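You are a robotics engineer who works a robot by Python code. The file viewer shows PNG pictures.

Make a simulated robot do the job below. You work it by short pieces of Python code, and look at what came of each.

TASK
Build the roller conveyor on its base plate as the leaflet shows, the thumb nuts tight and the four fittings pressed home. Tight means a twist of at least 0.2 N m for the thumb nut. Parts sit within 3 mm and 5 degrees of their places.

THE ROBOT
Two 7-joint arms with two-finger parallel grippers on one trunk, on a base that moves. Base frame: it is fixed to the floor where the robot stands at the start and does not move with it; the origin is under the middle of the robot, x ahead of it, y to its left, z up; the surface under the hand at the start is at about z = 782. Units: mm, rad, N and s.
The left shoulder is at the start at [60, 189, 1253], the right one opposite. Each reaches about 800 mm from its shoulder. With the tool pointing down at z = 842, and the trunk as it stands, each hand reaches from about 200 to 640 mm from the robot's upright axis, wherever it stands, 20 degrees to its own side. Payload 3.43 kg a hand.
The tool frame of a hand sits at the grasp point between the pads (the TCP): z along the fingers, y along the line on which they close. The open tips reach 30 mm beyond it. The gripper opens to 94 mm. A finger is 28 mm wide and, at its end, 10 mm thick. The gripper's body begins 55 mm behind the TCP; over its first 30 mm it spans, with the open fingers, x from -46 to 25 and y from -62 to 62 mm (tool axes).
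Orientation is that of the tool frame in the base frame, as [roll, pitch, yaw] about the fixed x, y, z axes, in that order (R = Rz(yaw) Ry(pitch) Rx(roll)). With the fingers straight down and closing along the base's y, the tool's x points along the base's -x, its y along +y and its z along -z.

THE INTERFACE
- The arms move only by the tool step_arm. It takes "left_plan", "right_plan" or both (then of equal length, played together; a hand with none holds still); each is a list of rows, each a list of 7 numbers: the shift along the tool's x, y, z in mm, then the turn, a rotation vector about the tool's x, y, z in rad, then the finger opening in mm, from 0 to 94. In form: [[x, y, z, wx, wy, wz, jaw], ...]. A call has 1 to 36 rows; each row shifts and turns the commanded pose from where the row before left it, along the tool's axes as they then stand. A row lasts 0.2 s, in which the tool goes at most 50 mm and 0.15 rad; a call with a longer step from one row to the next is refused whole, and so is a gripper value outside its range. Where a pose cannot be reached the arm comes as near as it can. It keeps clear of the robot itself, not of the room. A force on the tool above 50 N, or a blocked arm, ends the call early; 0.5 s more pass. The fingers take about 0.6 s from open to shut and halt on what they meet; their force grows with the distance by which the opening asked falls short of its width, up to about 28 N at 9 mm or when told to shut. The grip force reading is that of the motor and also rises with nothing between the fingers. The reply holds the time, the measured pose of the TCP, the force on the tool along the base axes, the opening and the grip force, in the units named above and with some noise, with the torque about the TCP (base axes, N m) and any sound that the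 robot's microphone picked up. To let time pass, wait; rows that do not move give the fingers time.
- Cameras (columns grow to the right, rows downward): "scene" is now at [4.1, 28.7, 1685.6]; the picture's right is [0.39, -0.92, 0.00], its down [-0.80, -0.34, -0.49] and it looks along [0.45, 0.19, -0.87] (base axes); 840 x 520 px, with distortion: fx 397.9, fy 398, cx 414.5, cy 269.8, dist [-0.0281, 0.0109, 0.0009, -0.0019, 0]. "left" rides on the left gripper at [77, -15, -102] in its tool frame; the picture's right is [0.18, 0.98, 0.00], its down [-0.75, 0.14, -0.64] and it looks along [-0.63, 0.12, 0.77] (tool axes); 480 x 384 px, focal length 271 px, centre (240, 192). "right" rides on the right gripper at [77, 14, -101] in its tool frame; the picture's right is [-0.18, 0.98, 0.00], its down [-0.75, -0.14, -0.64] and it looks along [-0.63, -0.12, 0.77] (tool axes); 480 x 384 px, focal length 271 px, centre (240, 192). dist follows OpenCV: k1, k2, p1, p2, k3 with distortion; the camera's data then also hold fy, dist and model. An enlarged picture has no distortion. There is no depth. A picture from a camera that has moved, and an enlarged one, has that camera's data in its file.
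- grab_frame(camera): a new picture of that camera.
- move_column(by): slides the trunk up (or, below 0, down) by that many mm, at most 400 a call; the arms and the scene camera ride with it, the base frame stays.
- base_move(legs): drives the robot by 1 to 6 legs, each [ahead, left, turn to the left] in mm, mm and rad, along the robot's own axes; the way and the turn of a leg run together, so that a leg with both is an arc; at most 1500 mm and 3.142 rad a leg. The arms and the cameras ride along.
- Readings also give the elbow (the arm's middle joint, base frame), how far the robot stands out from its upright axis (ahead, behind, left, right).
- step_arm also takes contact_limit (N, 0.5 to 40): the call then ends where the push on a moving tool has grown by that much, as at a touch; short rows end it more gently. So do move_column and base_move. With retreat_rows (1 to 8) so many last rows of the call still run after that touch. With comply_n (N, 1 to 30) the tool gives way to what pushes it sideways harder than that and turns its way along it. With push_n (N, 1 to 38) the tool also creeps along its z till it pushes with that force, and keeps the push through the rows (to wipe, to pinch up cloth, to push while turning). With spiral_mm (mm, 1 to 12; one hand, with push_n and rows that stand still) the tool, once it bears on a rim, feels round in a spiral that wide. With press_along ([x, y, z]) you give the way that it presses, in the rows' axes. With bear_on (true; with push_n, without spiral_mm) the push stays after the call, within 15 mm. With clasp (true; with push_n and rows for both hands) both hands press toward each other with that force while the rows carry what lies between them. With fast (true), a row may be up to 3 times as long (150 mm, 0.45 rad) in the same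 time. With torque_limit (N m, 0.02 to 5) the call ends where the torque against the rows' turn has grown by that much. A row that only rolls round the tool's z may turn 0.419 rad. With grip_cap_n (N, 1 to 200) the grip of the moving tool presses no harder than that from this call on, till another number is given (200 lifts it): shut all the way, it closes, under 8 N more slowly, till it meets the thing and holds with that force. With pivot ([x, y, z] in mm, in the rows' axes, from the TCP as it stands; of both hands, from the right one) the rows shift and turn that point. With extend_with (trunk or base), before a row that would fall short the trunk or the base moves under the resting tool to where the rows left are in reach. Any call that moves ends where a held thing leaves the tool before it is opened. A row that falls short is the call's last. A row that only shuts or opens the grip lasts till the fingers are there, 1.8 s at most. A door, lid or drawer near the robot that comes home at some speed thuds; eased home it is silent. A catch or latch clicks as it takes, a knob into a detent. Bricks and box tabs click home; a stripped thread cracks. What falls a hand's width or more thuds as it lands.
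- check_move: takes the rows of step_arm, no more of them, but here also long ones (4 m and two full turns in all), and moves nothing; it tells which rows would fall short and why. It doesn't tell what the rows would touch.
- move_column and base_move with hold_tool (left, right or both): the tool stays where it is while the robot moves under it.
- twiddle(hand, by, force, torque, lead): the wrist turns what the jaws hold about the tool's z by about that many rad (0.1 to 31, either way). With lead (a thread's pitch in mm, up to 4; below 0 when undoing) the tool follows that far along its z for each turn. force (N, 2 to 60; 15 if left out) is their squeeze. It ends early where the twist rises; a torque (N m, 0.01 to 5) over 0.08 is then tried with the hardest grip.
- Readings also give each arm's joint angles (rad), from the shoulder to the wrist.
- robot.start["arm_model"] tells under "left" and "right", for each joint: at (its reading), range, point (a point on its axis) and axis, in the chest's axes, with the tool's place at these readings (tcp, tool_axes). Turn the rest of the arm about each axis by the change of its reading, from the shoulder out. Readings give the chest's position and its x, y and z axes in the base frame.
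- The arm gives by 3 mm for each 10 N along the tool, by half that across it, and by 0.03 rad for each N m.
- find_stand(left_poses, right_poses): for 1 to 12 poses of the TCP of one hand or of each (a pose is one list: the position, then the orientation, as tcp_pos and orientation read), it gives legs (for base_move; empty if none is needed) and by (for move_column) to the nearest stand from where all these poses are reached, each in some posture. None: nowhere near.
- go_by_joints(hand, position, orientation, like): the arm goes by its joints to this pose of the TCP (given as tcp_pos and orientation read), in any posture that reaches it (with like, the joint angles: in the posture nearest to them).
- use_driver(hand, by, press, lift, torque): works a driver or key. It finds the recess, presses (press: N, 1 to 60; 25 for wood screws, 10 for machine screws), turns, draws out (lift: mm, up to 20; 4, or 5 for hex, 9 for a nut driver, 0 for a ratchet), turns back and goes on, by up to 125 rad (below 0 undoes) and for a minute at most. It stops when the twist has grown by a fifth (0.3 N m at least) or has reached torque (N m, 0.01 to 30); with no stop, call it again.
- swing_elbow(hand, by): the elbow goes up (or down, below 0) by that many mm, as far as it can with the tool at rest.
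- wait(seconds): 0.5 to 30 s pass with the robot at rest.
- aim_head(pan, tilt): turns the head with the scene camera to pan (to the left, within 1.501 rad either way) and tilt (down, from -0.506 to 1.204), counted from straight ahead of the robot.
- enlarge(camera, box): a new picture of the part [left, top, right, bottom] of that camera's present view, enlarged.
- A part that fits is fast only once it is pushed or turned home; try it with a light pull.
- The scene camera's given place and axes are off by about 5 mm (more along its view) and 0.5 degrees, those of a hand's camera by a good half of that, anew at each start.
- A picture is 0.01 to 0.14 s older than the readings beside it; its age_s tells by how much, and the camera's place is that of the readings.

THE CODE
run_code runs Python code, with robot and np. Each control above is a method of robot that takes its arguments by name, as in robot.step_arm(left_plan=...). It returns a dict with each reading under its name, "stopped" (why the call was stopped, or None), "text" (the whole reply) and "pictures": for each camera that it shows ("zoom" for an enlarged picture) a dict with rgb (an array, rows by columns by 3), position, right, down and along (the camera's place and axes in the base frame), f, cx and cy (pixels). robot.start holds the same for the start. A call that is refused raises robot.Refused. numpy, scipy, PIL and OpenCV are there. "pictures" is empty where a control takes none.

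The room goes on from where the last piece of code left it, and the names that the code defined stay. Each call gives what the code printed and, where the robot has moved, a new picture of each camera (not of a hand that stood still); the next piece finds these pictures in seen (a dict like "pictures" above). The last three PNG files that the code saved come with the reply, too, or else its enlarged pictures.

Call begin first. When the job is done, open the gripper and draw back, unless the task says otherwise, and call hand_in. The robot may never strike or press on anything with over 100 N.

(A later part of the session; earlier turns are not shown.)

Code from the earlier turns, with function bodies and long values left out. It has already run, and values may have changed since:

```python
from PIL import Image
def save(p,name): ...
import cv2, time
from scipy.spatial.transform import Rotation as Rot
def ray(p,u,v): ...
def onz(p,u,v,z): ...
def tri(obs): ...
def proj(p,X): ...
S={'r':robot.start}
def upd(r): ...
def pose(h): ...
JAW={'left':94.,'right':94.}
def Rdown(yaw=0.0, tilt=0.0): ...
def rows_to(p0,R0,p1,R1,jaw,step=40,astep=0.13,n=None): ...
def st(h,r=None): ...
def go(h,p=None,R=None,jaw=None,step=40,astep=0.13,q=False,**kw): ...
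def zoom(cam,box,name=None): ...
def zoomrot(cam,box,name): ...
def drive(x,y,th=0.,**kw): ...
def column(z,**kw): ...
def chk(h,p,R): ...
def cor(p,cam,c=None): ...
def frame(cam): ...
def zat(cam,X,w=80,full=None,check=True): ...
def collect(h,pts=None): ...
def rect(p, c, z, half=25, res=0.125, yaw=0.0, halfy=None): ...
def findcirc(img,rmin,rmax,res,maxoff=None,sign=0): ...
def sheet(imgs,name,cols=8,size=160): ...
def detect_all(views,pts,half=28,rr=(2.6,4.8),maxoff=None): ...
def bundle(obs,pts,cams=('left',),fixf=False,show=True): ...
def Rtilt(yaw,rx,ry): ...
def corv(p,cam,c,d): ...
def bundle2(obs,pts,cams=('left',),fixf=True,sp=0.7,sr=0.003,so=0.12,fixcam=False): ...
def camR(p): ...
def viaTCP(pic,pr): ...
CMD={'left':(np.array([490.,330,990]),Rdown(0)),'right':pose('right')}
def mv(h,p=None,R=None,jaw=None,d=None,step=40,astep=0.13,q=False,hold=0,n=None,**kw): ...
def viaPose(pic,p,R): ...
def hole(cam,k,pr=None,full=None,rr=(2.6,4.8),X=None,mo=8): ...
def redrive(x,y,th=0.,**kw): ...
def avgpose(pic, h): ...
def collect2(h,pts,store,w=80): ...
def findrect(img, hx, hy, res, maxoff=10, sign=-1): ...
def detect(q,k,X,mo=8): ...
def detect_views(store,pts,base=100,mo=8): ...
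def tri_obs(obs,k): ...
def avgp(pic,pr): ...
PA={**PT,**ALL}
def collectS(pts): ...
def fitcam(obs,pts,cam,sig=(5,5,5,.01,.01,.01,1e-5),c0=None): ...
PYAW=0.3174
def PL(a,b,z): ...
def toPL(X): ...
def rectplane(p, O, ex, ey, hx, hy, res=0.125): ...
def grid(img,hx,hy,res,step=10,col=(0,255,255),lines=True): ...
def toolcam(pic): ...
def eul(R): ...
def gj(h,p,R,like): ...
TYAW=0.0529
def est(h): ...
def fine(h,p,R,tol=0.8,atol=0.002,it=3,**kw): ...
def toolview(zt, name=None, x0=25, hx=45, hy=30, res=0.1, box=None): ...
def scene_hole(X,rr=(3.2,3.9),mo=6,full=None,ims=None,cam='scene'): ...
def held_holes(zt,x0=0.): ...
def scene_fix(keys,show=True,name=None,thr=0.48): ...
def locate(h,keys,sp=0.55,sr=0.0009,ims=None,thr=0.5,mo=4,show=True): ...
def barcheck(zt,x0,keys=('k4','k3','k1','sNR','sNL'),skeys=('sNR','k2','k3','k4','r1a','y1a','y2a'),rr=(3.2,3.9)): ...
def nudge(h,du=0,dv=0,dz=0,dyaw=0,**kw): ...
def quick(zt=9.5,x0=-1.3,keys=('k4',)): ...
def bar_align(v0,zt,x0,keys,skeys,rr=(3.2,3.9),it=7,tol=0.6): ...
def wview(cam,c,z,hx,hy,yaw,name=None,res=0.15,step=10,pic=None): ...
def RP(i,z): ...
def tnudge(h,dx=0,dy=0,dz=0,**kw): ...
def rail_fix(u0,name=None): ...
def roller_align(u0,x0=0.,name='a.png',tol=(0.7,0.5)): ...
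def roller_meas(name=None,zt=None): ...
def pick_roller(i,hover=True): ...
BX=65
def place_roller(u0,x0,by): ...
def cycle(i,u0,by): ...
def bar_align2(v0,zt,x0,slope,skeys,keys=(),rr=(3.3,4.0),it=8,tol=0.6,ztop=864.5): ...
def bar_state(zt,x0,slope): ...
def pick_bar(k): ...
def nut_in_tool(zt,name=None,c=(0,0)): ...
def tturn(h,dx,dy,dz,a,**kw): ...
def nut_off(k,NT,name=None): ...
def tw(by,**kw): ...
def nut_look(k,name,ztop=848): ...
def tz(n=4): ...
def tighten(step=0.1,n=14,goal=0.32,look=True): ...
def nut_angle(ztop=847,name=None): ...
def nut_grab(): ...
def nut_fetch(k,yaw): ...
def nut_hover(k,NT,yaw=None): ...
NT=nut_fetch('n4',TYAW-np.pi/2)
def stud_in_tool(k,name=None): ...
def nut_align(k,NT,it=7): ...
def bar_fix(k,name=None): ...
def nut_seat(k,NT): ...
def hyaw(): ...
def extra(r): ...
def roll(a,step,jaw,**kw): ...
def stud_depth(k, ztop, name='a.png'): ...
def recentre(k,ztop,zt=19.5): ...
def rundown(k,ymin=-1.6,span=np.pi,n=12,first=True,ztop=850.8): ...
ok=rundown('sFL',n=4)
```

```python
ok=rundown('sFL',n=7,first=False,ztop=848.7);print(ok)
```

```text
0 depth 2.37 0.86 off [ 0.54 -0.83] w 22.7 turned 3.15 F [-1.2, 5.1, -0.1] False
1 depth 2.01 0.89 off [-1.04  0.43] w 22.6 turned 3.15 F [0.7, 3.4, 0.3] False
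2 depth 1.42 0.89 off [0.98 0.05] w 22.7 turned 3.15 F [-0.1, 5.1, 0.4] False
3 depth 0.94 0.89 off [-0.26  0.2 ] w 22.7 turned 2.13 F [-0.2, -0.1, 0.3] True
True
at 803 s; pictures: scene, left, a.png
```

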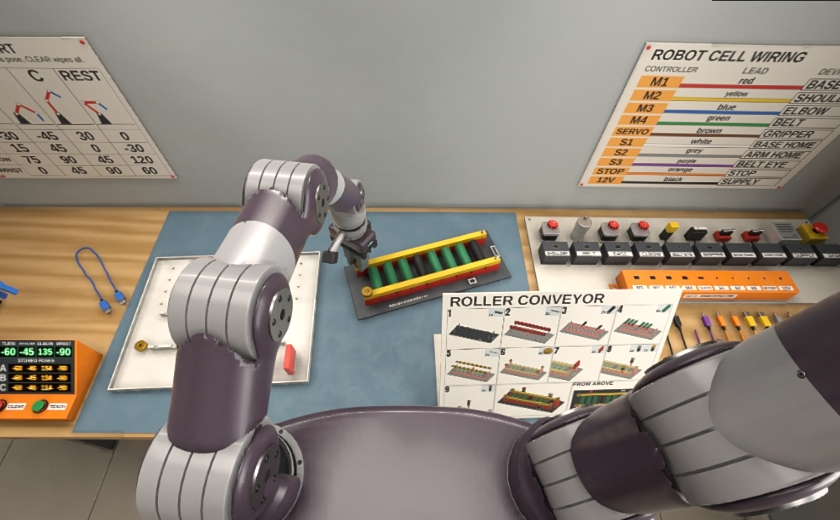

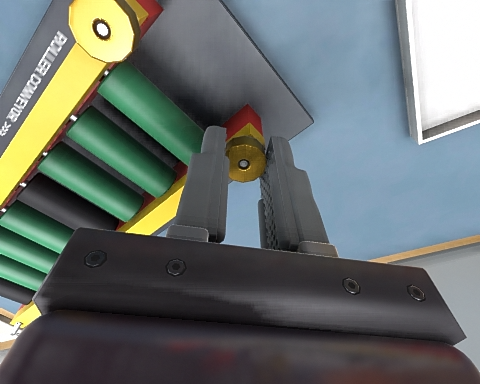

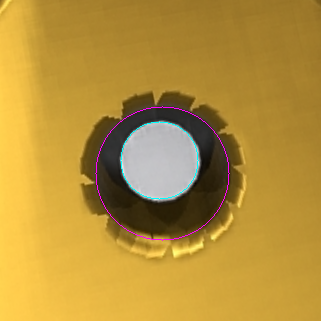

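```python
def finish(k,lim=0.3,tries=6,ymin=-1.6,ymax=1.6):
    mv('left',jaw=32,hold=1,q=True)
    if hyaw()<ymax-np.pi/4: roll(-np.floor((ymax-hyaw())/(np.pi/4))*np.pi/4,0.4,32)
    d,e,s2=recentre(k,847,19.2);print('depth',d,s2)
    r=mv('left',jaw=0,hold=3,q=True);a0=nut_angle()[0];still=0
    for i in range(tries):
        y0=hyaw()
        if y0<ymin+0.3: return False
        r=roll(min(1.6,y0-ymin),0.07,0,torque_limit=lim);a1=nut_angle(name='b.png')[0];dh=y0-hyaw()
        dn=(a1-a0+np.pi/12)%(np.pi/6)-np.pi/12;a0=a1
        print('try',i,'hand turned',round(dh,3),'nut (mod 30 deg)',round(dn,3),'w',r['left_gripper_width'],'tripped',bool(r['stopped']))
        if r['stopped'] and dh<0.2 and abs(dn)<0.04:
            still+=1
            if still>=2: return True
    return False
ok=finish('sFL');print(ok)
```

```text
depth 0.74 0.91
nut: hole -0.32 0.14 rim -0.34 0.08 phase 0.099 ap 11.33 0.56
nut: hole 0.19 -0.03 rim 0.25 0.02 phase 0.148 ap 12.02 0.44
try 0 hand turned 1.329 nut (mod 30 deg) -0.193 w 22.4 tripped True
nut: hole 0.06 -0.03 rim 0.11 0.0 phase 0.133 ap 12.02 0.43
try 1 hand turned 0.05 nut (mod 30 deg) 0.037 w 22.4 tripped True
nut: hole -0.47 0.06 rim -0.43 0.12 phase 0.092 ap 12.13 0.43
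try 2 hand turned 0.046 nut (mod 30 deg) 0.005 w 22.4 tripped True
True
at 816 s; pictures: scene, left, a.png, b.png
```

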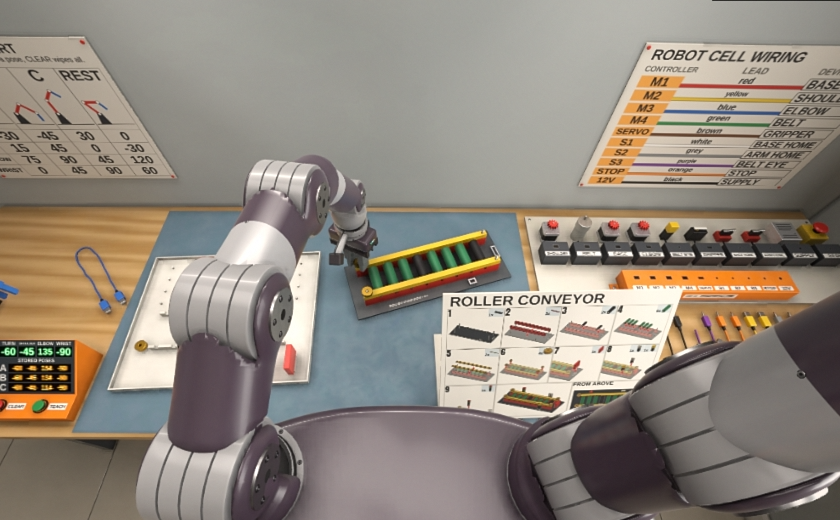

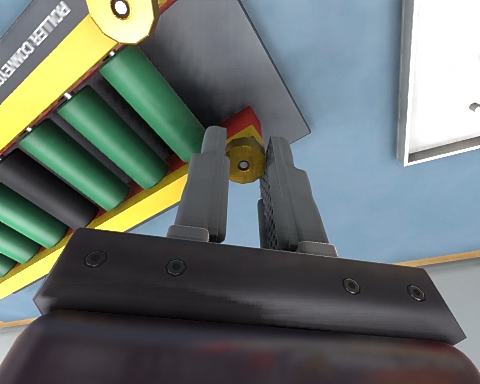

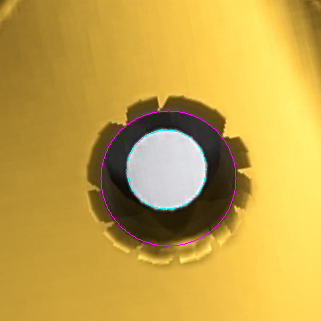

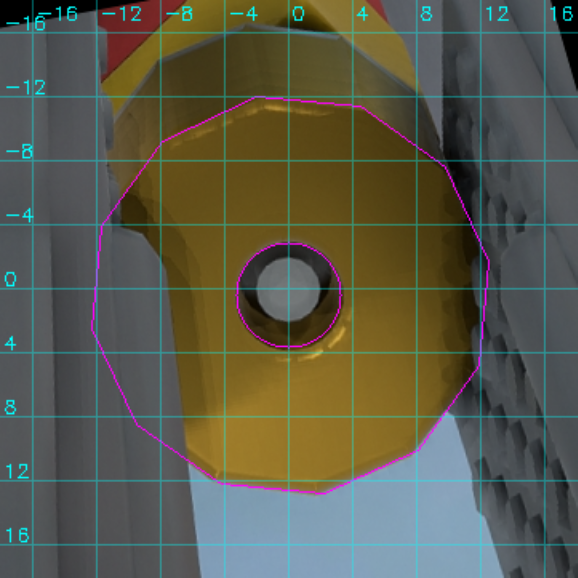

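```python
for stp,lim in((0.02,0.26),(0.02,0.3)):
    a0=nut_angle()[0];y0=hyaw()
    r=roll(0.5,stp,0,torque_limit=lim);a1=nut_angle()[0]
    print(stp,lim,'hand',round(y0-hyaw(),3),'nut',round((a1-a0+np.pi/12)%(np.pi/6)-np.pi/12,3),r['left_gripper_width'],r['left_torque'],r['stopped'])
```

```text
nut: hole -0.47 0.06 rim -0.44 0.55 phase 0.055 ap 11.86 0.38
nut: hole -0.25 -0.01 rim -0.19 0.06 phase 0.12 ap 12.04 0.44
0.02 0.26 hand 0.014 nut 0.081 22.4 [-0.02, -0.06, -0.03] stopped in row 3 (left hand): the torque grew by the amount asked; the commanded pose is now the measured one
nut: hole -0.25 -0.01 rim -0.19 0.06 phase 0.121 ap 12.03 0.44
nut: hole -0.33 -0.01 rim -0.26 0.06 phase 0.115 ap 12.05 0.43
0.02 0.3 hand 0.016 nut 0.008 22.4 [-0.05, -0.03, -0.06] stopped in row 3 (left hand): the torque grew by the amount asked; the commanded pose is now the measured one
at 817 s; pictures: scene, 1736_zoom.png, 1739_zoom.png, 1744_zoom.png
```

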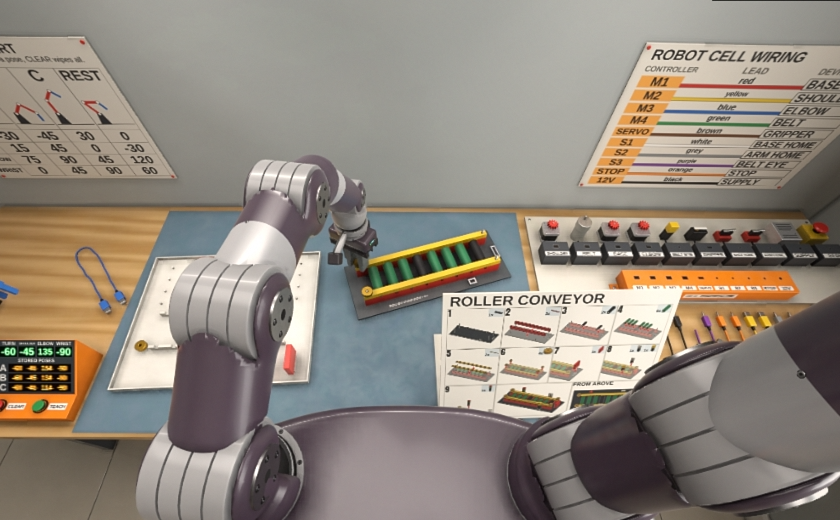

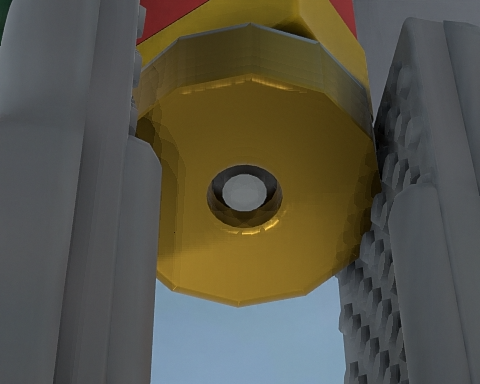

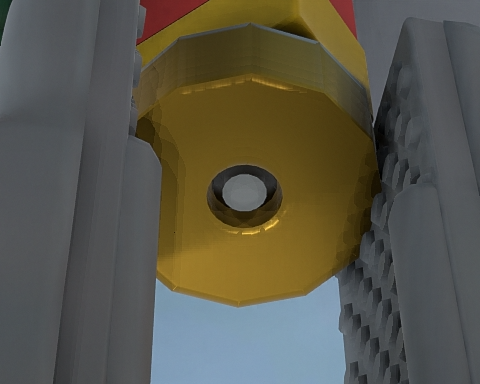

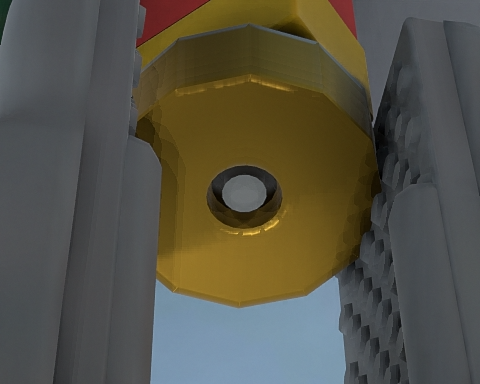

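```python
mv('left',jaw=33,hold=2,q=True)
mv('left',d=[0,0,40],step=12,q=True)
mv('left',[520,300,950],Rdown(TYAW-np.pi/2),q=True)
redrive(BX,80)
NT=nut_fetch('n2',TYAW-np.pi/2);print(S['r']['left_joint angles'])
FV=[avgpose(zoom('left',[100,60,400,300]),'left')];save(FV[0],'c.png')
```

```text
base [69.8, 78.2, 0.003] None chest [66.8, 79.7, 1197.5] t 823.3
nut: hole -3.72 2.7 rim -3.4 4.01 phase -0.186 ap 11.86 0.08
nut: hole -1.16 0.17 rim -0.82 0.31 phase -0.151 ap 11.75 0.06
nut: hole -1.57 0.47 rim -1.0 -0.15 phase 0.203 ap 11.41 0.05
nut: hole -0.21 -2.75 rim -1.51 -3.97 phase 0.098 ap 11.48 0.12
nut: hole -1.01 0.93 rim -1.57 0.6 phase -0.099 ap 11.79 0.05
left t 833.5 p [359.8, 489.2, 818.1] o [-3.141, 0.0, 1.621] F [0.3, 0.0, 0.5] T [-0.03, 0.04, 0.0] w 0.1 g 20.1 stop None
[0.749, 0.709, 0.82, 1.527, -0.01, 0.087, -2.265]
at 834 s; pictures: scene, right, left, a.png, c.png
```

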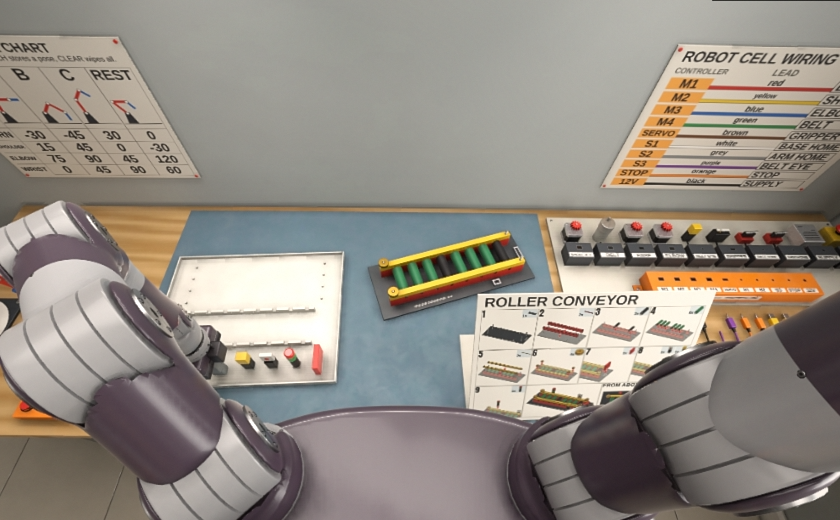

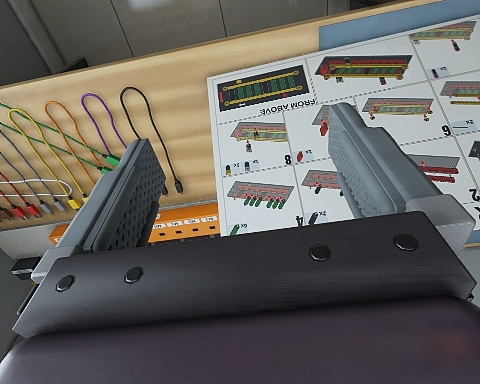

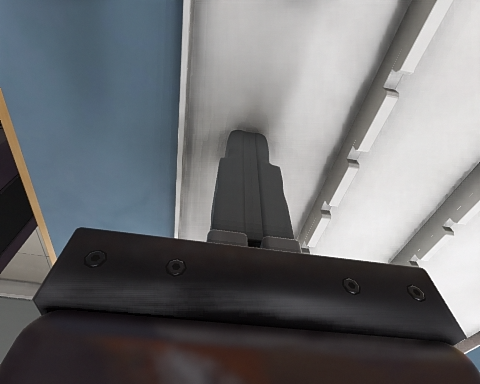

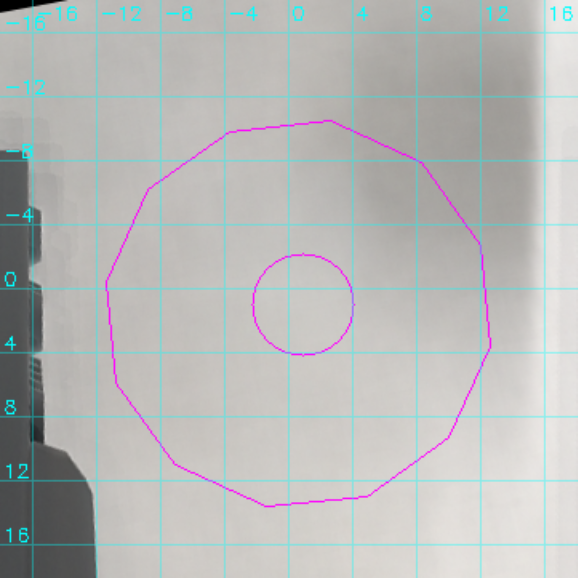

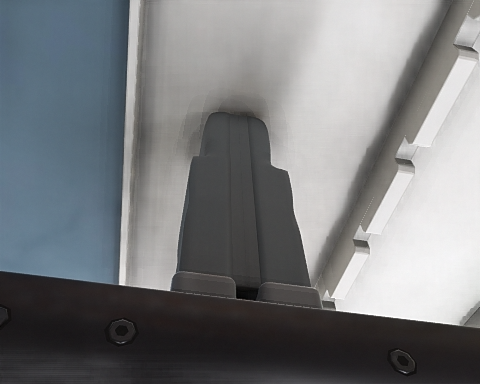

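```python
mv('left',d=[0,0,110],step=20,jaw=0,q=True)
mv('left',[440,560,980],Rdown(0),jaw=60,hold=2)
print(S['r']['left_joint angles'],PA['n2'])
save(zoom('scene',[130,270,350,400]),'a.png')
```

```text
left t 838.2 p [437.1, 560.0, 982.4] o [-3.136, -0.003, -3.141] F [-0.5, 0.4, 0.1] T [-0.02, 0.03, -0.02] w 60.3 g 0.1 stop None
[0.745, 0.541, 0.508, 1.44, 0.002, 0.656, -0.75] [360.2 495.7 798.6]
at 838 s; pictures: scene, left, a.png
```

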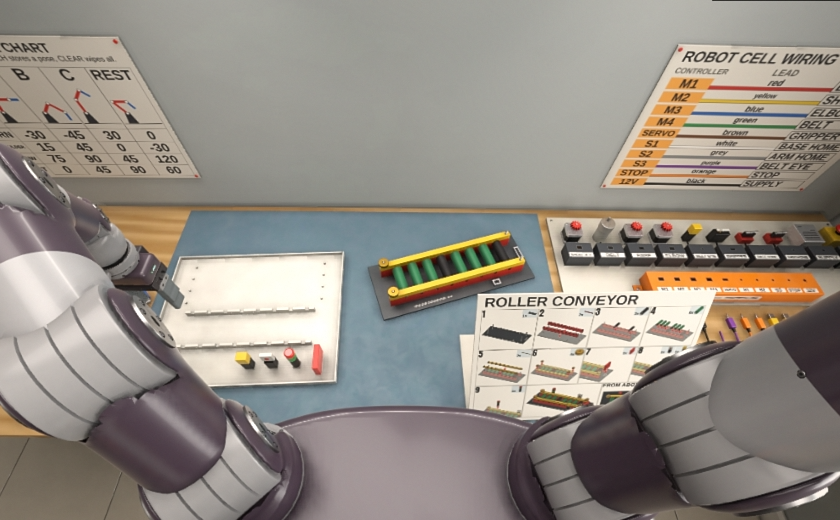

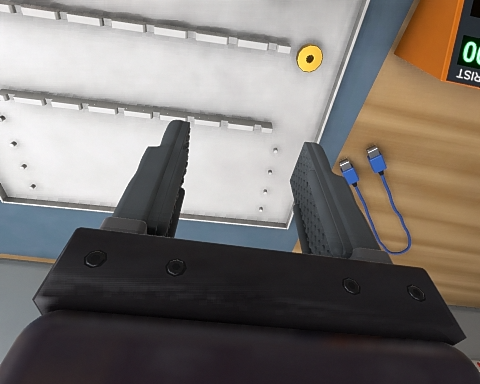

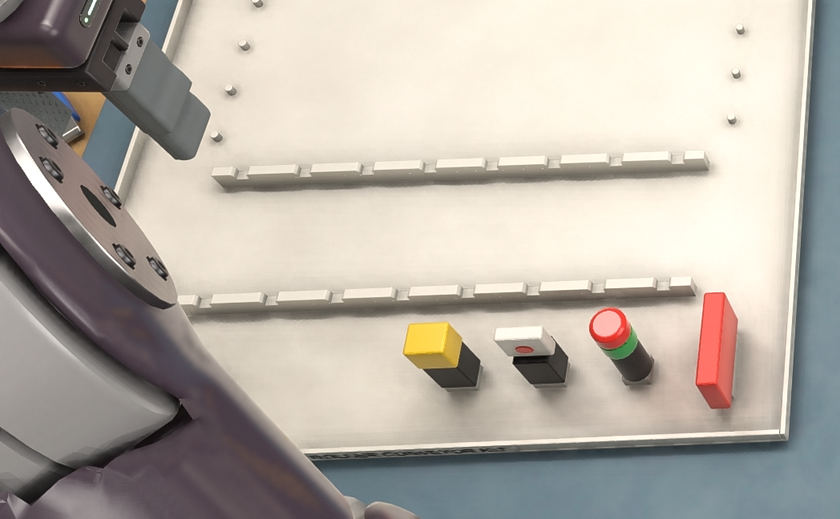

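```python
mv('left',[560,330,1020],Rdown(0),q=True)
redrive(BX,250)
mv('left',[600,250,1020],Rdown(0),q=True,hold=2)
save(zoom('scene',[130,230,460,435]),'a.png')
```

```text
base [61.0, 249.3, 0.002] None chest [61.8, 247.2, 1195.8] t 842.4
at 844 s; pictures: scene, right, left, a.png
```

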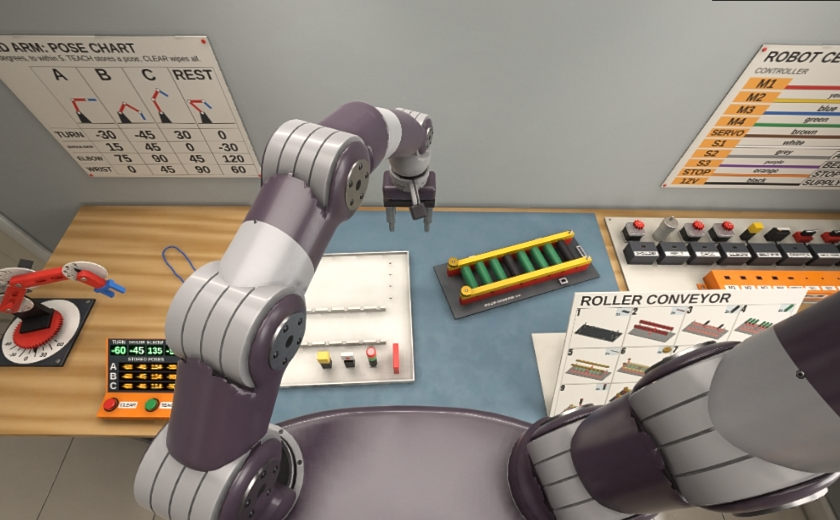

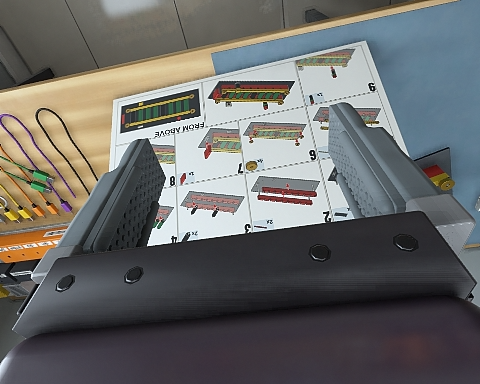

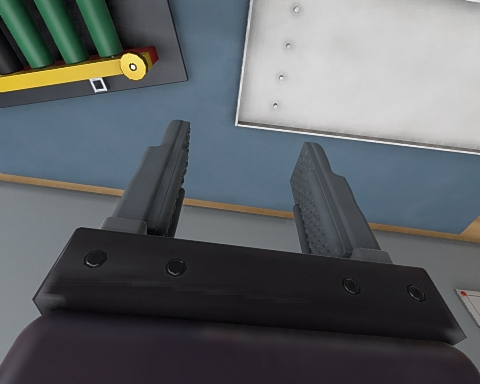

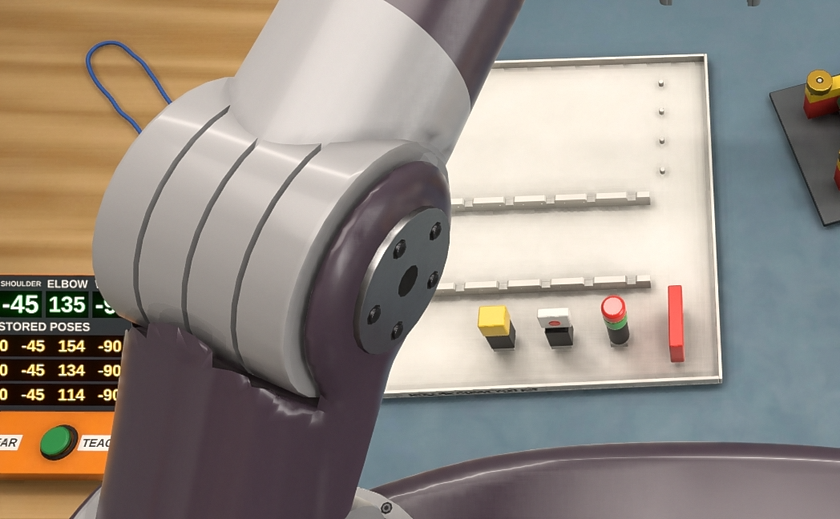

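```python
mv('left',[520,600,1080],Rdown(0),q=True)
mv('left',[230,830,1120],Rdown(0),q=True,hold=2)
save(zoom('scene',[150,230,480,435]),'a.png');print(S['r']['left_joint angles'])
```

```text
[1.3, 0.271, 0.389, 1.532, -0.002, 0.955, -1.304]
at 850 s; pictures: scene, left, a.png
```

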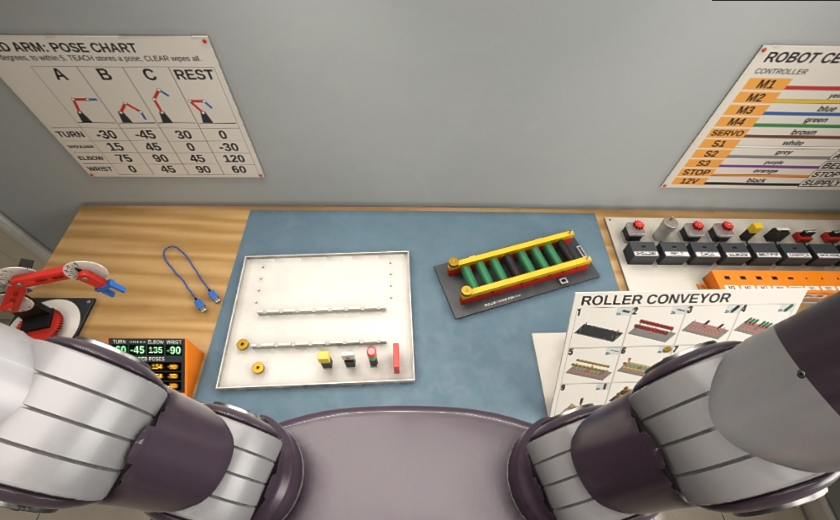

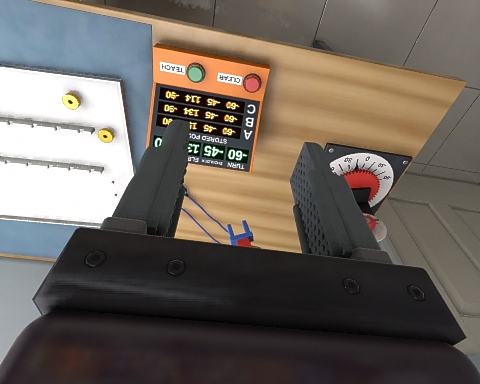

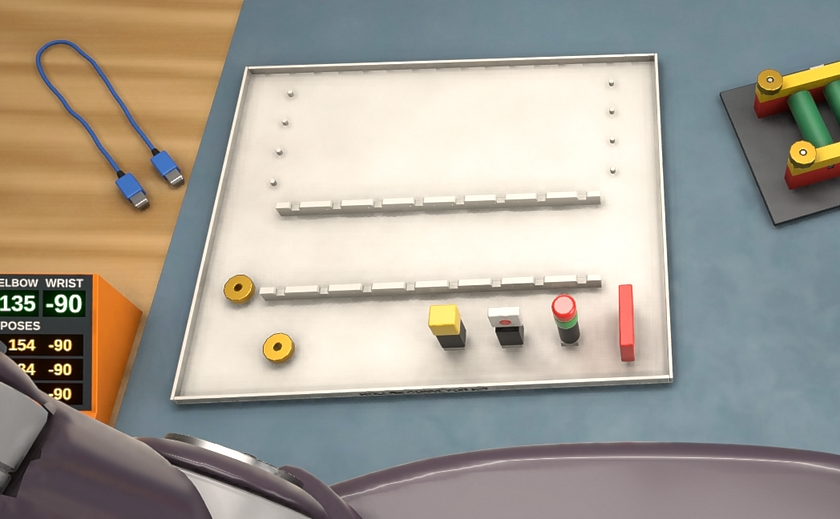

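```python
scene_fix(['sFR','sNR','k3','k4','n1'])
z=cor(zoom('scene',[150,230,480,435]),'scene');X=onz(z,277,346.5,798.5);print(X,onz(z,238,287,798.5),PA['n1']);PA['n2']=X
f=cor(frame('scene'),'scene');print('wall foot',onz(f,420,207,783),onz(f,560,208.5,783))
_nit=nut_in_tool
def nut_seen(zt):
    f=toolcam(frame('left'));uv=proj(f,np.array([0,0,zt],float));z=toolcam(zoom('left',[uv[0]-40,uv[1]-32,uv[0]+40,uv[1]+32]))
    im=rectplane(z,np.array([0,0,zt],float),[0,1,0],[-1,0,0],18,18,0.1);return findcirc(im,3.0,4.3,0.1,5)[0]>0.45
def nut_fetch(k,yaw):
    c=PA[k];Rn=Rdown(yaw)
    mv('left',[c[0],c[1],930],Rn,jaw=31,q=True)
    CMD['left']=est('left')
    mv('left',[c[0],c[1],838],Rn,hold=2,step=20,q=True)
    if not nut_seen(pose('left')[0][2]-798.5): print('NO NUT');return None
    return nut_grab()
mv('left',[450,640,1080],Rdown(0),q=True)
redrive(BX,150)
mv('left',[420,560,960],Rdown(-0.6),q=True)
NT=nut_fetch('n2',TYAW-np.pi/2);print(S['r']['left_joint angles'])
```

```text
drop sFR 2.99
fix ['sNR', 'k3', 'k4', 'n1'] 0.09 [-0.14  0.12  0.04] [0.4  0.29 0.46]
[360.75 575.4  798.5 ] [414.67 621.81 798.5 ] [413.97 621.41 798.65]
wall foot [839.82 223.34 783.  ] [ 840.93 -179.07  783.  ]
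base [62.3, 149.9, 0.002] None chest [65.8, 146.6, 1195.9] t 854.1
nut: hole -1.81 -1.02 rim -1.92 -0.6 phase -0.155 ap 11.87 0.75
nut: hole 0.43 -0.31 rim 0.33 0.09 phase -0.154 ap 11.85 0.75
left t 862.6 p [362.3, 575.6, 818.3] o [3.141, -0.002, 1.623] F [-1.1, 0.5, 1.5] T [0.01, 0.05, -0.04] w 23.8 g 28.0 stop None
left t 865.0 p [361.8, 571.9, 907.8] o [3.141, 0.0, 1.623] F [-0.4, 0.4, -0.5] T [0.03, 0.03, 0.0] w 23.8 g 27.9 stop None
nut: hole 0.19 -0.06 rim 0.43 0.09 phase -0.146 ap 11.55 0.62
zt 19.376867829473895 tilt [-0.52  0.94]
[0.775, 0.449, 0.749, 1.684, -0.003, 0.262, -2.293]
at 865 s; pictures: scene, right, left, a.png, b.png
```

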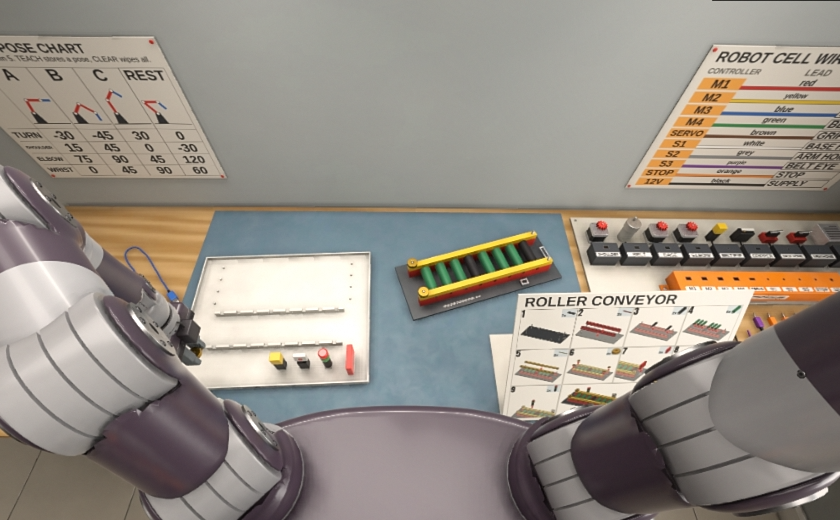

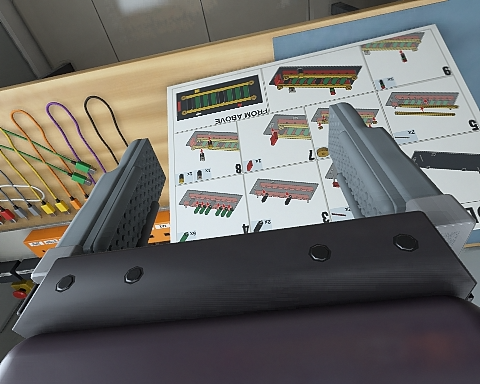

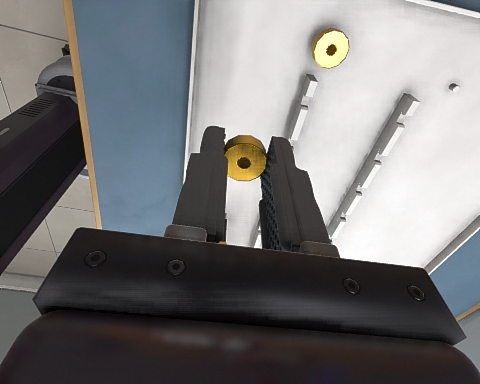

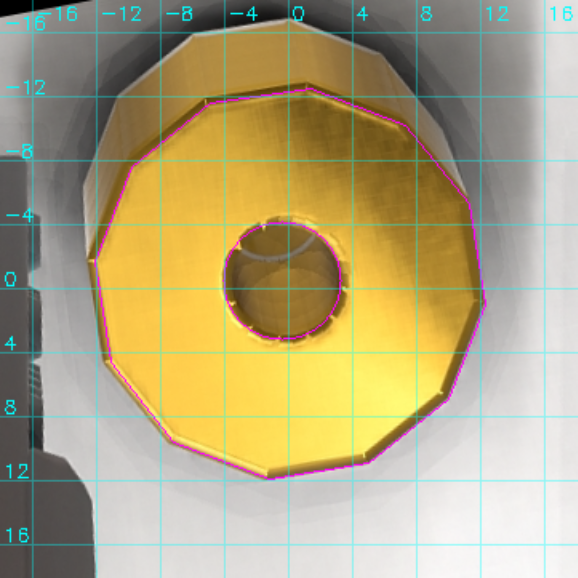

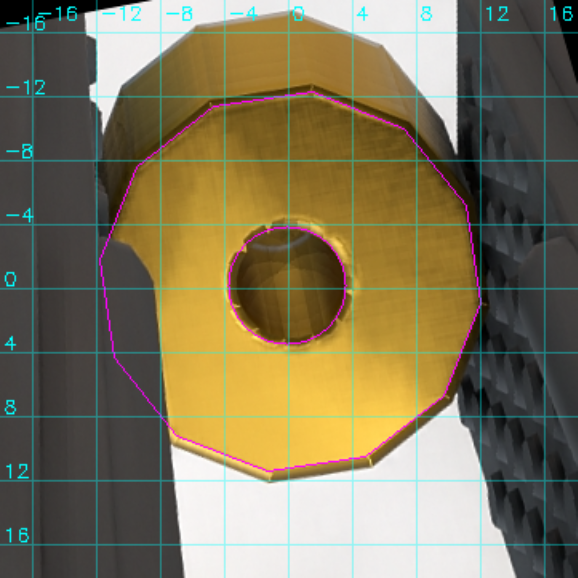

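```python
mv('left',[450,520,950],Rdown(-0.6),q=True)
mv('left',[600,400,930],Rdown(PYAW),q=True)
redrive(BX,-330)
def nut_hover(k,NT,yaw=None):
    c=PA[k];Rn=Rdown(PYAW if yaw is None else yaw)
    mv('left',[c[0],c[1],930],Rn,q=True)
    CMD['left']=est('left')
    mv('left',[c[0],c[1],890+NT[2]],Rn,q=True,hold=2)
    return nut_align(k,NT)
x,y,ph=nut_in_tool(NT[2]);NT[:2]=x,y
pe=nut_hover('sNR',NT)
Image.open('a.png').save('c.png')
if pe is not None:
    ok=nut_seat('sNR',NT);print(ok);nut_in_tool(NT[2],'a.png')
```

```text
base [67.4, -327.7, -0.008] None chest [67.3, -329.2, 1196.9] t 872.6
nut: hole 0.3 0.12 rim -0.15 0.23 phase -0.144 ap 11.83 0.46
0 err [-0.22 -0.65] pic [-0.02  1.33] 0.55 z 891.3 tilt [-4.92  4.49]
1 err [1.14 0.28] pic [-0.67  0.61] 0.53 z 889.9 tilt [-4.12  4.76]
2 err [-0.34  0.35] pic [-0.2   1.58] 0.52 z 890.8 tilt [-3.76  5.2 ]
bar against stud [ 1.42 -0.41]
0 nut off [-1.59  1.04 16.05]
left t 880.1 p [630.4, -189.0, 878.6] o [3.136, -0.003, -2.828] F [-0.1, 0.1, 0.1] T [-0.02, -0.05, -0.03] w 23.8 g 27.7 stop stopped in row 7 (left hand): the force on the tool changed by as much as was asked; the commanded pose now lies on the row's line, as far along as the tool got
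  >> stopped in row 7 (left hand): the force on the tool changed by as much as was asked; the commanded pose now lies on the row's line, as far along as the tool got
1 nut off [ 0.33 -0.96 13.28]
left t 883.3 p [631.6, -190.1, 870.8] o [3.135, -0.002, -2.828] F [1.2, 1.9, 0.5] T [0.03, -0.01, -0.01] w 23.5 g 28.0 stop stopped in row 10 (left hand): the force on the tool changed by as much as was asked; the commanded pose now lies on the row's line, as far along as the tool got
  >> stopped in row 10 (left hand): the force on the tool changed by as much as was asked; the commanded pose now lies on the row's line, as far along as the tool got
2 nut off [-0.21 -0.08  5.18]
True
nut: hole 0.12 0.11 rim -0.34 0.25 phase -0.117 ap 11.77 0.48
at 883 s; pictures: scene, right, left, c.png, b.png, a.png
```

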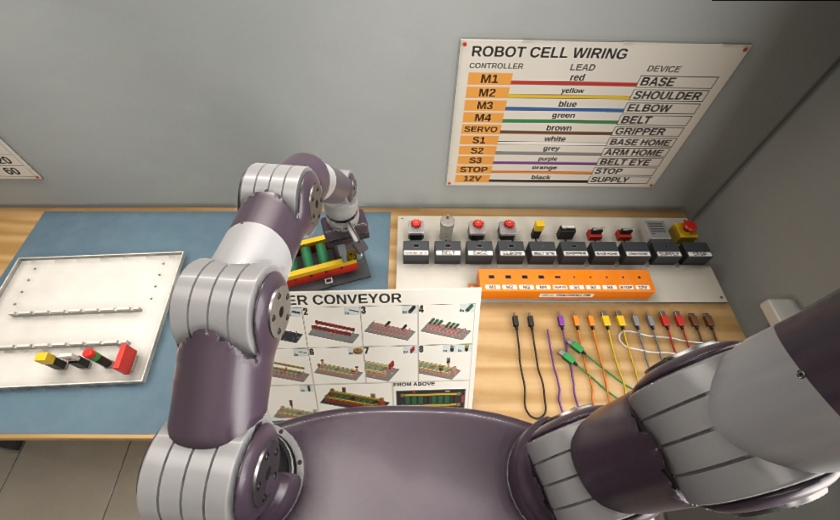

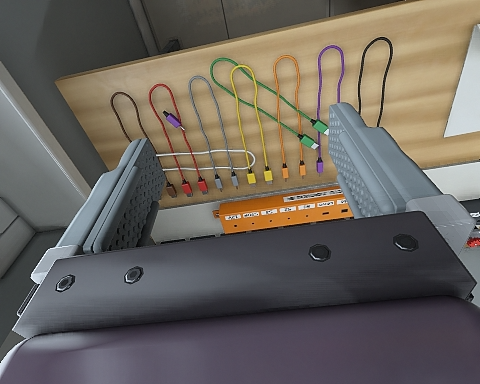

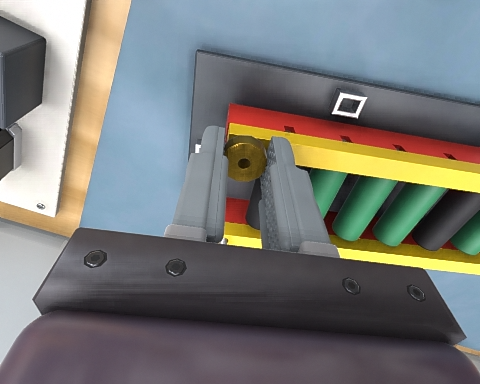

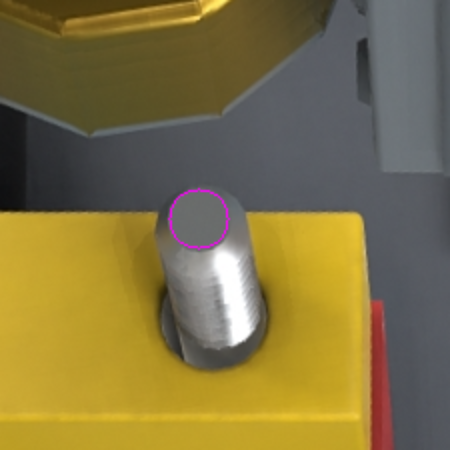

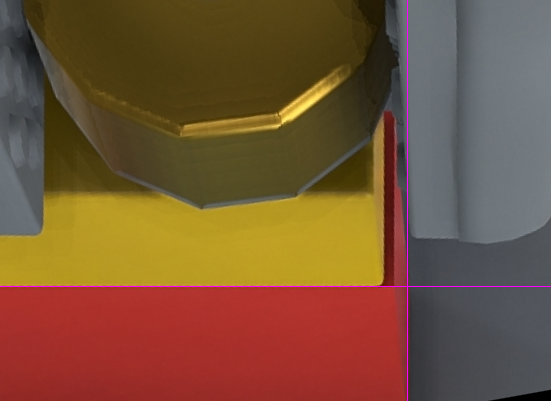

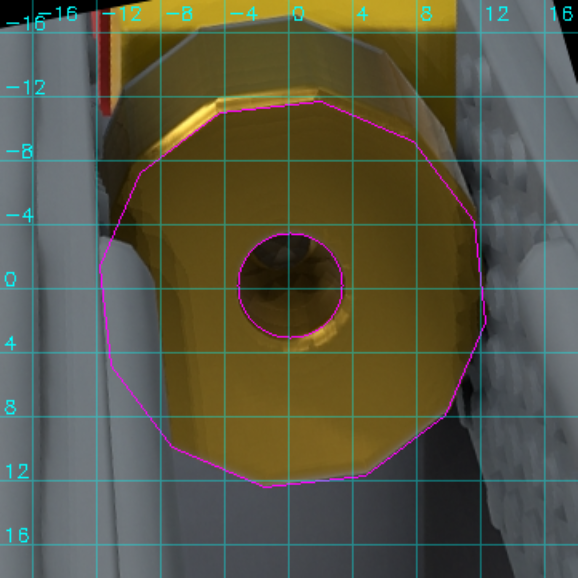

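```python
ok=rundown('sNR',n=12);print(ok)
if ok: ok=finish('sNR');print(ok)
```

```text
left t 884.0 p [631.6, -190.1, 870.8] o [3.136, -0.002, -2.825] F [-0.1, 2.2, 3.2] T [0.06, 0.0, 0.0] w 23.5 g 27.8 stop None
first None [-0.2, 2.3, 2.0]
0 depth 3.7 0.18 off [ 1.42 -0.51] w 24.0 turned 3.15 F [-3.7, 1.7, 0.2] False
1 depth 3.76 0.28 off [ 0.52 -0.25] w 23.6 turned 3.15 F [-3.1, 2.3, 0.0] False
2 depth 3.02 0.47 off [-0.7   1.01] w 22.4 turned 3.15 F [-0.6, 3.7, 0.6] False
3 depth 2.62 0.66 off [-0.47 -0.58] w 22.7 turned 3.14 F [-2.6, 2.0, 0.2] False
4 depth 2.31 0.86 off [-0.31  0.42] w 22.5 turned 3.14 F [0.3, 2.1, 0.7] False
5 depth 1.79 0.91 off [0.45 0.53] w 22.4 turned 3.15 F [0.1, 4.3, 0.1] False
6 depth 1.26 0.91 off [ 0.33 -0.75] w 22.6 turned 3.14 F [-1.2, 4.8, 0.3] False
7 depth 0.81 0.91 off [-0.56  0.91] w 22.6 turned 1.6 F [0.2, -0.8, -0.2] True
True
depth 0.65 0.91
nut: hole 0.27 0.06 rim 0.33 0.03 phase 0.149 ap 11.52 0.62
nut: hole -0.12 0.12 rim -0.55 0.33 phase 0.11 ap 11.81 0.44
try 0 hand turned 1.334 nut (mod 30 deg) 0.245 w 22.1 tripped True
nut: hole 0.55 0.04 rim 0.25 0.38 phase 0.132 ap 11.69 0.45
try 1 hand turned 0.056 nut (mod 30 deg) 0.078 w 22.1 tripped True
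nut: hole 0.56 0.11 rim 0.28 0.41 phase 0.134 ap 11.73 0.45
try 2 hand turned 0.052 nut (mod 30 deg) 0.054 w 22.1 tripped True
nut: hole 1.12 -0.02 rim 0.87 0.28 phase 0.119 ap 11.64 0.44
try 3 hand turned 0.049 nut (mod 30 deg) 0.035 w 22.1 tripped True
nut: hole 1.02 0.0 rim 0.79 0.34 phase 0.171 ap 11.63 0.43
try 4 hand turned 0.042 nut (mod 30 deg) 0.095 w 22.1 tripped True
nut: hole 0.64 0.08 rim 0.3 0.23 phase 0.162 ap 11.81 0.44
try 5 hand turned 0.048 nut (mod 30 deg) 0.039 w 22.1 tripped True
True
at 966 s; pictures: scene, left, a.png, b.png
```

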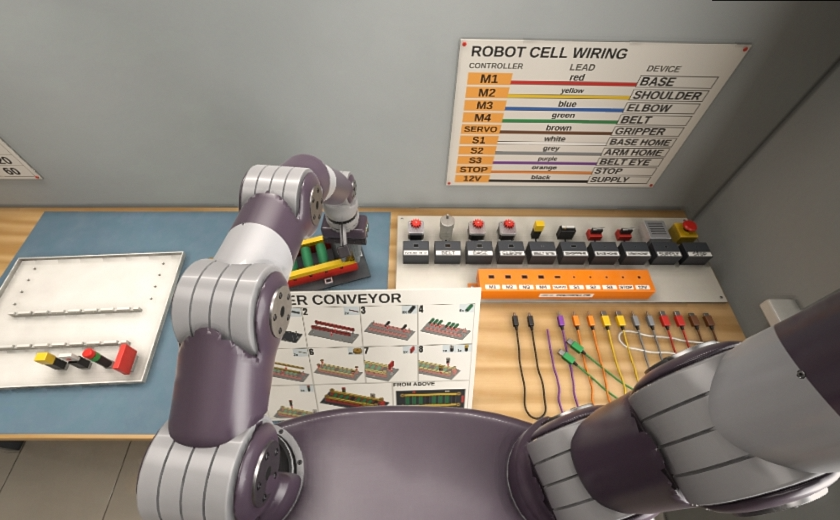

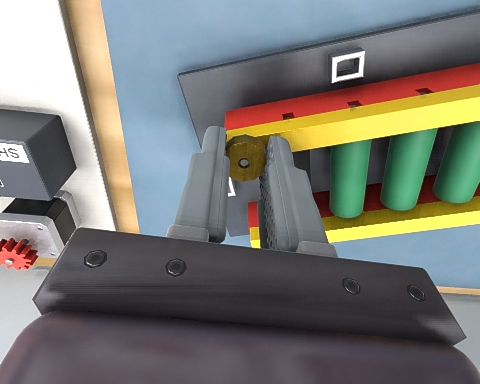

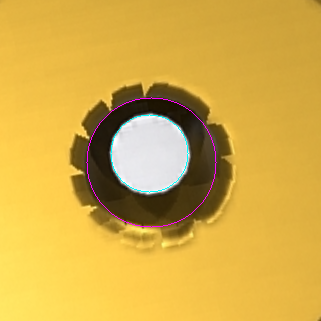

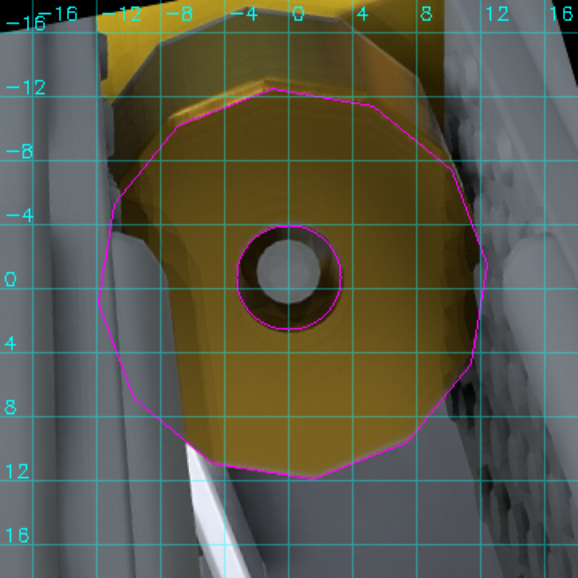

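```python
y0=hyaw();r=roll(0.4,0.02,0,torque_limit=0.28);print(round(y0-hyaw(),3),r['stopped'])
mv('left',jaw=33,hold=2,q=True)
mv('left',d=[0,0,40],step=12,q=True)
mv('left',[600,-60,950],Rdown(0),q=True)
for yaws in([0.3],[1.6,-1.6]):
    print(robot.find_stand(left_poses=[[711.2,-163.5,z_,np.pi,0,np.pi+y] for z_ in(866,912) for y in yaws])['text'])
redrive(BX-5,0)
ims=[]
for pan in(1.5,-1.5):
    upd(robot.aim_head(pan=pan,tilt=0.75));ims.append(frame('scene')['rgb'])
Image.fromarray(np.vstack(ims).astype(np.uint8)).save('a.png')
upd(robot.aim_head(pan=0,tilt=1.0));
```

```text
0.017 stopped in row 3 (left hand): the torque grew by the amount asked; the commanded pose is now the measured one
legs: [[0.0, 150.0, 0.0], [0.0, 0.0, -1.571]]
by: 0.0
legs: [[0.0, 150.0, 0.0], [0.0, 0.0, -1.571]]
by: 0.0
base [56.4, -0.4, 0.008] None chest [58.4, -3.7, 1196.8] t 972.8
at 980 s; pictures: scene, right, left, a.png
```

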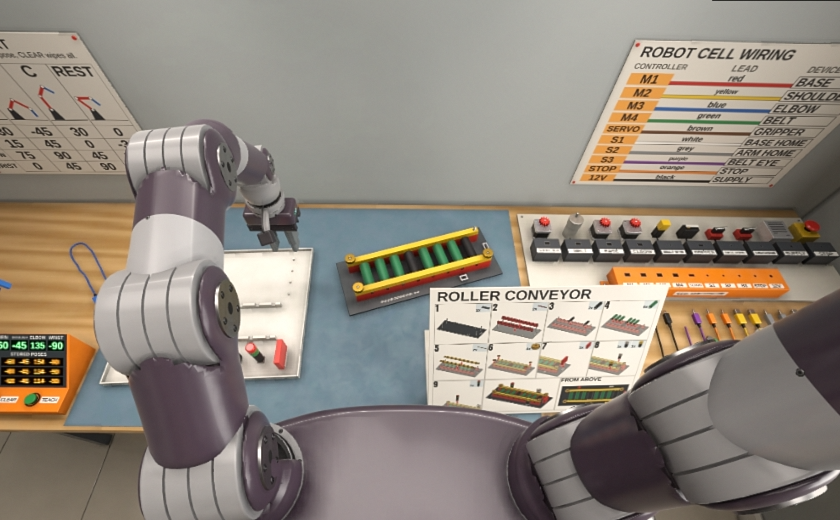

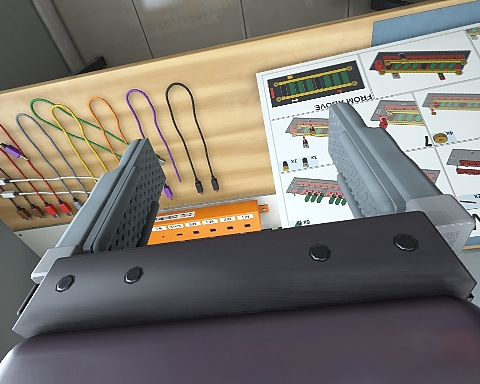

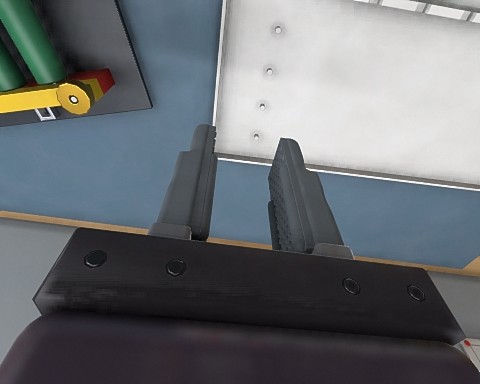

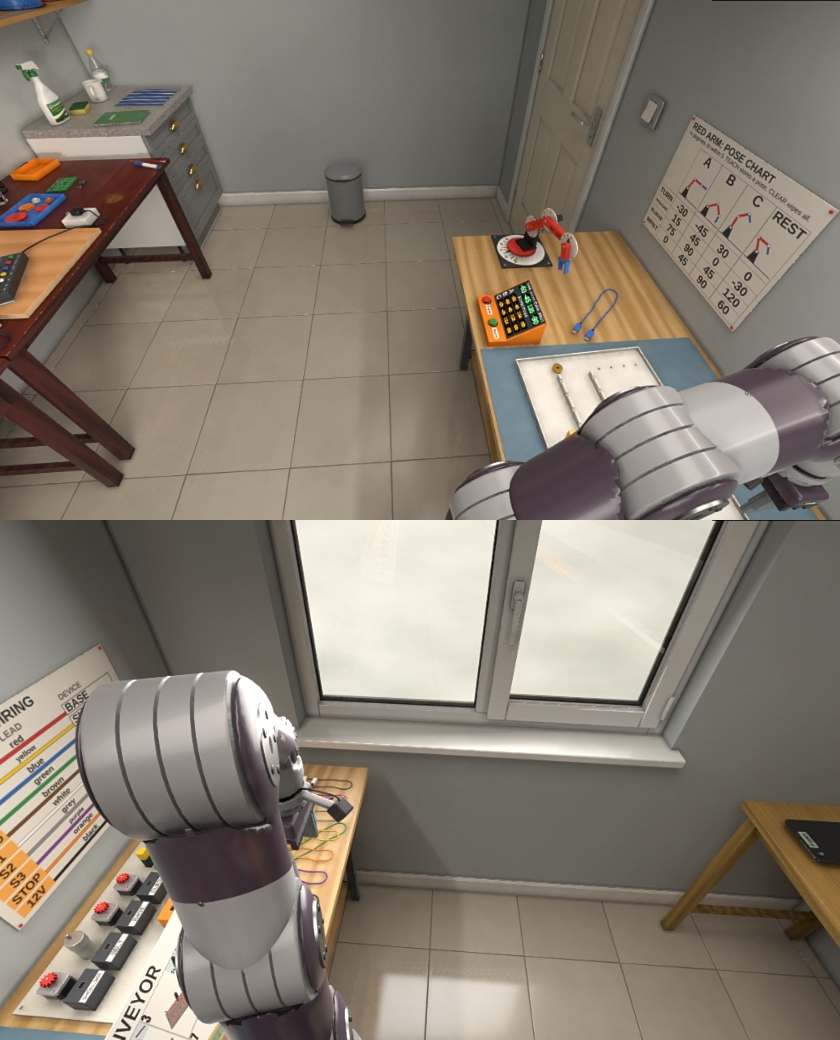

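```python
redrive(BX-5,60)
FC=np.array([368,350,0.])
mv('left',[480,380,980],Rdown(0),q=True)
mv('left',[385,400,935],Rdown(TYAW),jaw=94,q=True,hold=2);print(S['r']['left_joint angles'])
FV={}
def fshot(tag,names):
    for n,X in names.items():
        z=zat('left',X,w=120,check=False)
        if z is not None: FV[tag,n]=avgpose(z,'left');save(z,f'{tag}_{n}.png')
FP=dict(fy=np.array([368,428,820.]),fw=np.array([370,377,820.]),fl=np.array([373,326,820.]),fs=np.array([371,277,810.]))
fshot('A',{k:FP[k] for k in('fy','fw')})
mv('left',[385,300,935],Rdown(TYAW),q=True,hold=2);print(S['r']['left_joint angles'])
fshot('A',{k:FP[k] for k in('fl','fs')})
Image.fromarray(np.vstack([np.hstack([FV['A','fy']['rgb'],FV['A','fw']['rgb']]),np.hstack([FV['A','fl']['rgb'],FV['A','fs']['rgb']])]).astype(np.uint8)).save('a.png')
```

```text
base [61.3, 56.5, 0.006] None chest [60.6, 58.0, 1197.0] t 981.5
[0.527, 0.297, 0.764, 1.827, 0.021, 0.25, -0.496]
[0.195, 0.227, 0.812, 1.941, 0.024, 0.161, -0.168]
at 986 s; pictures: scene, right, left, A_fl.png, A_fs.png, a.png
```

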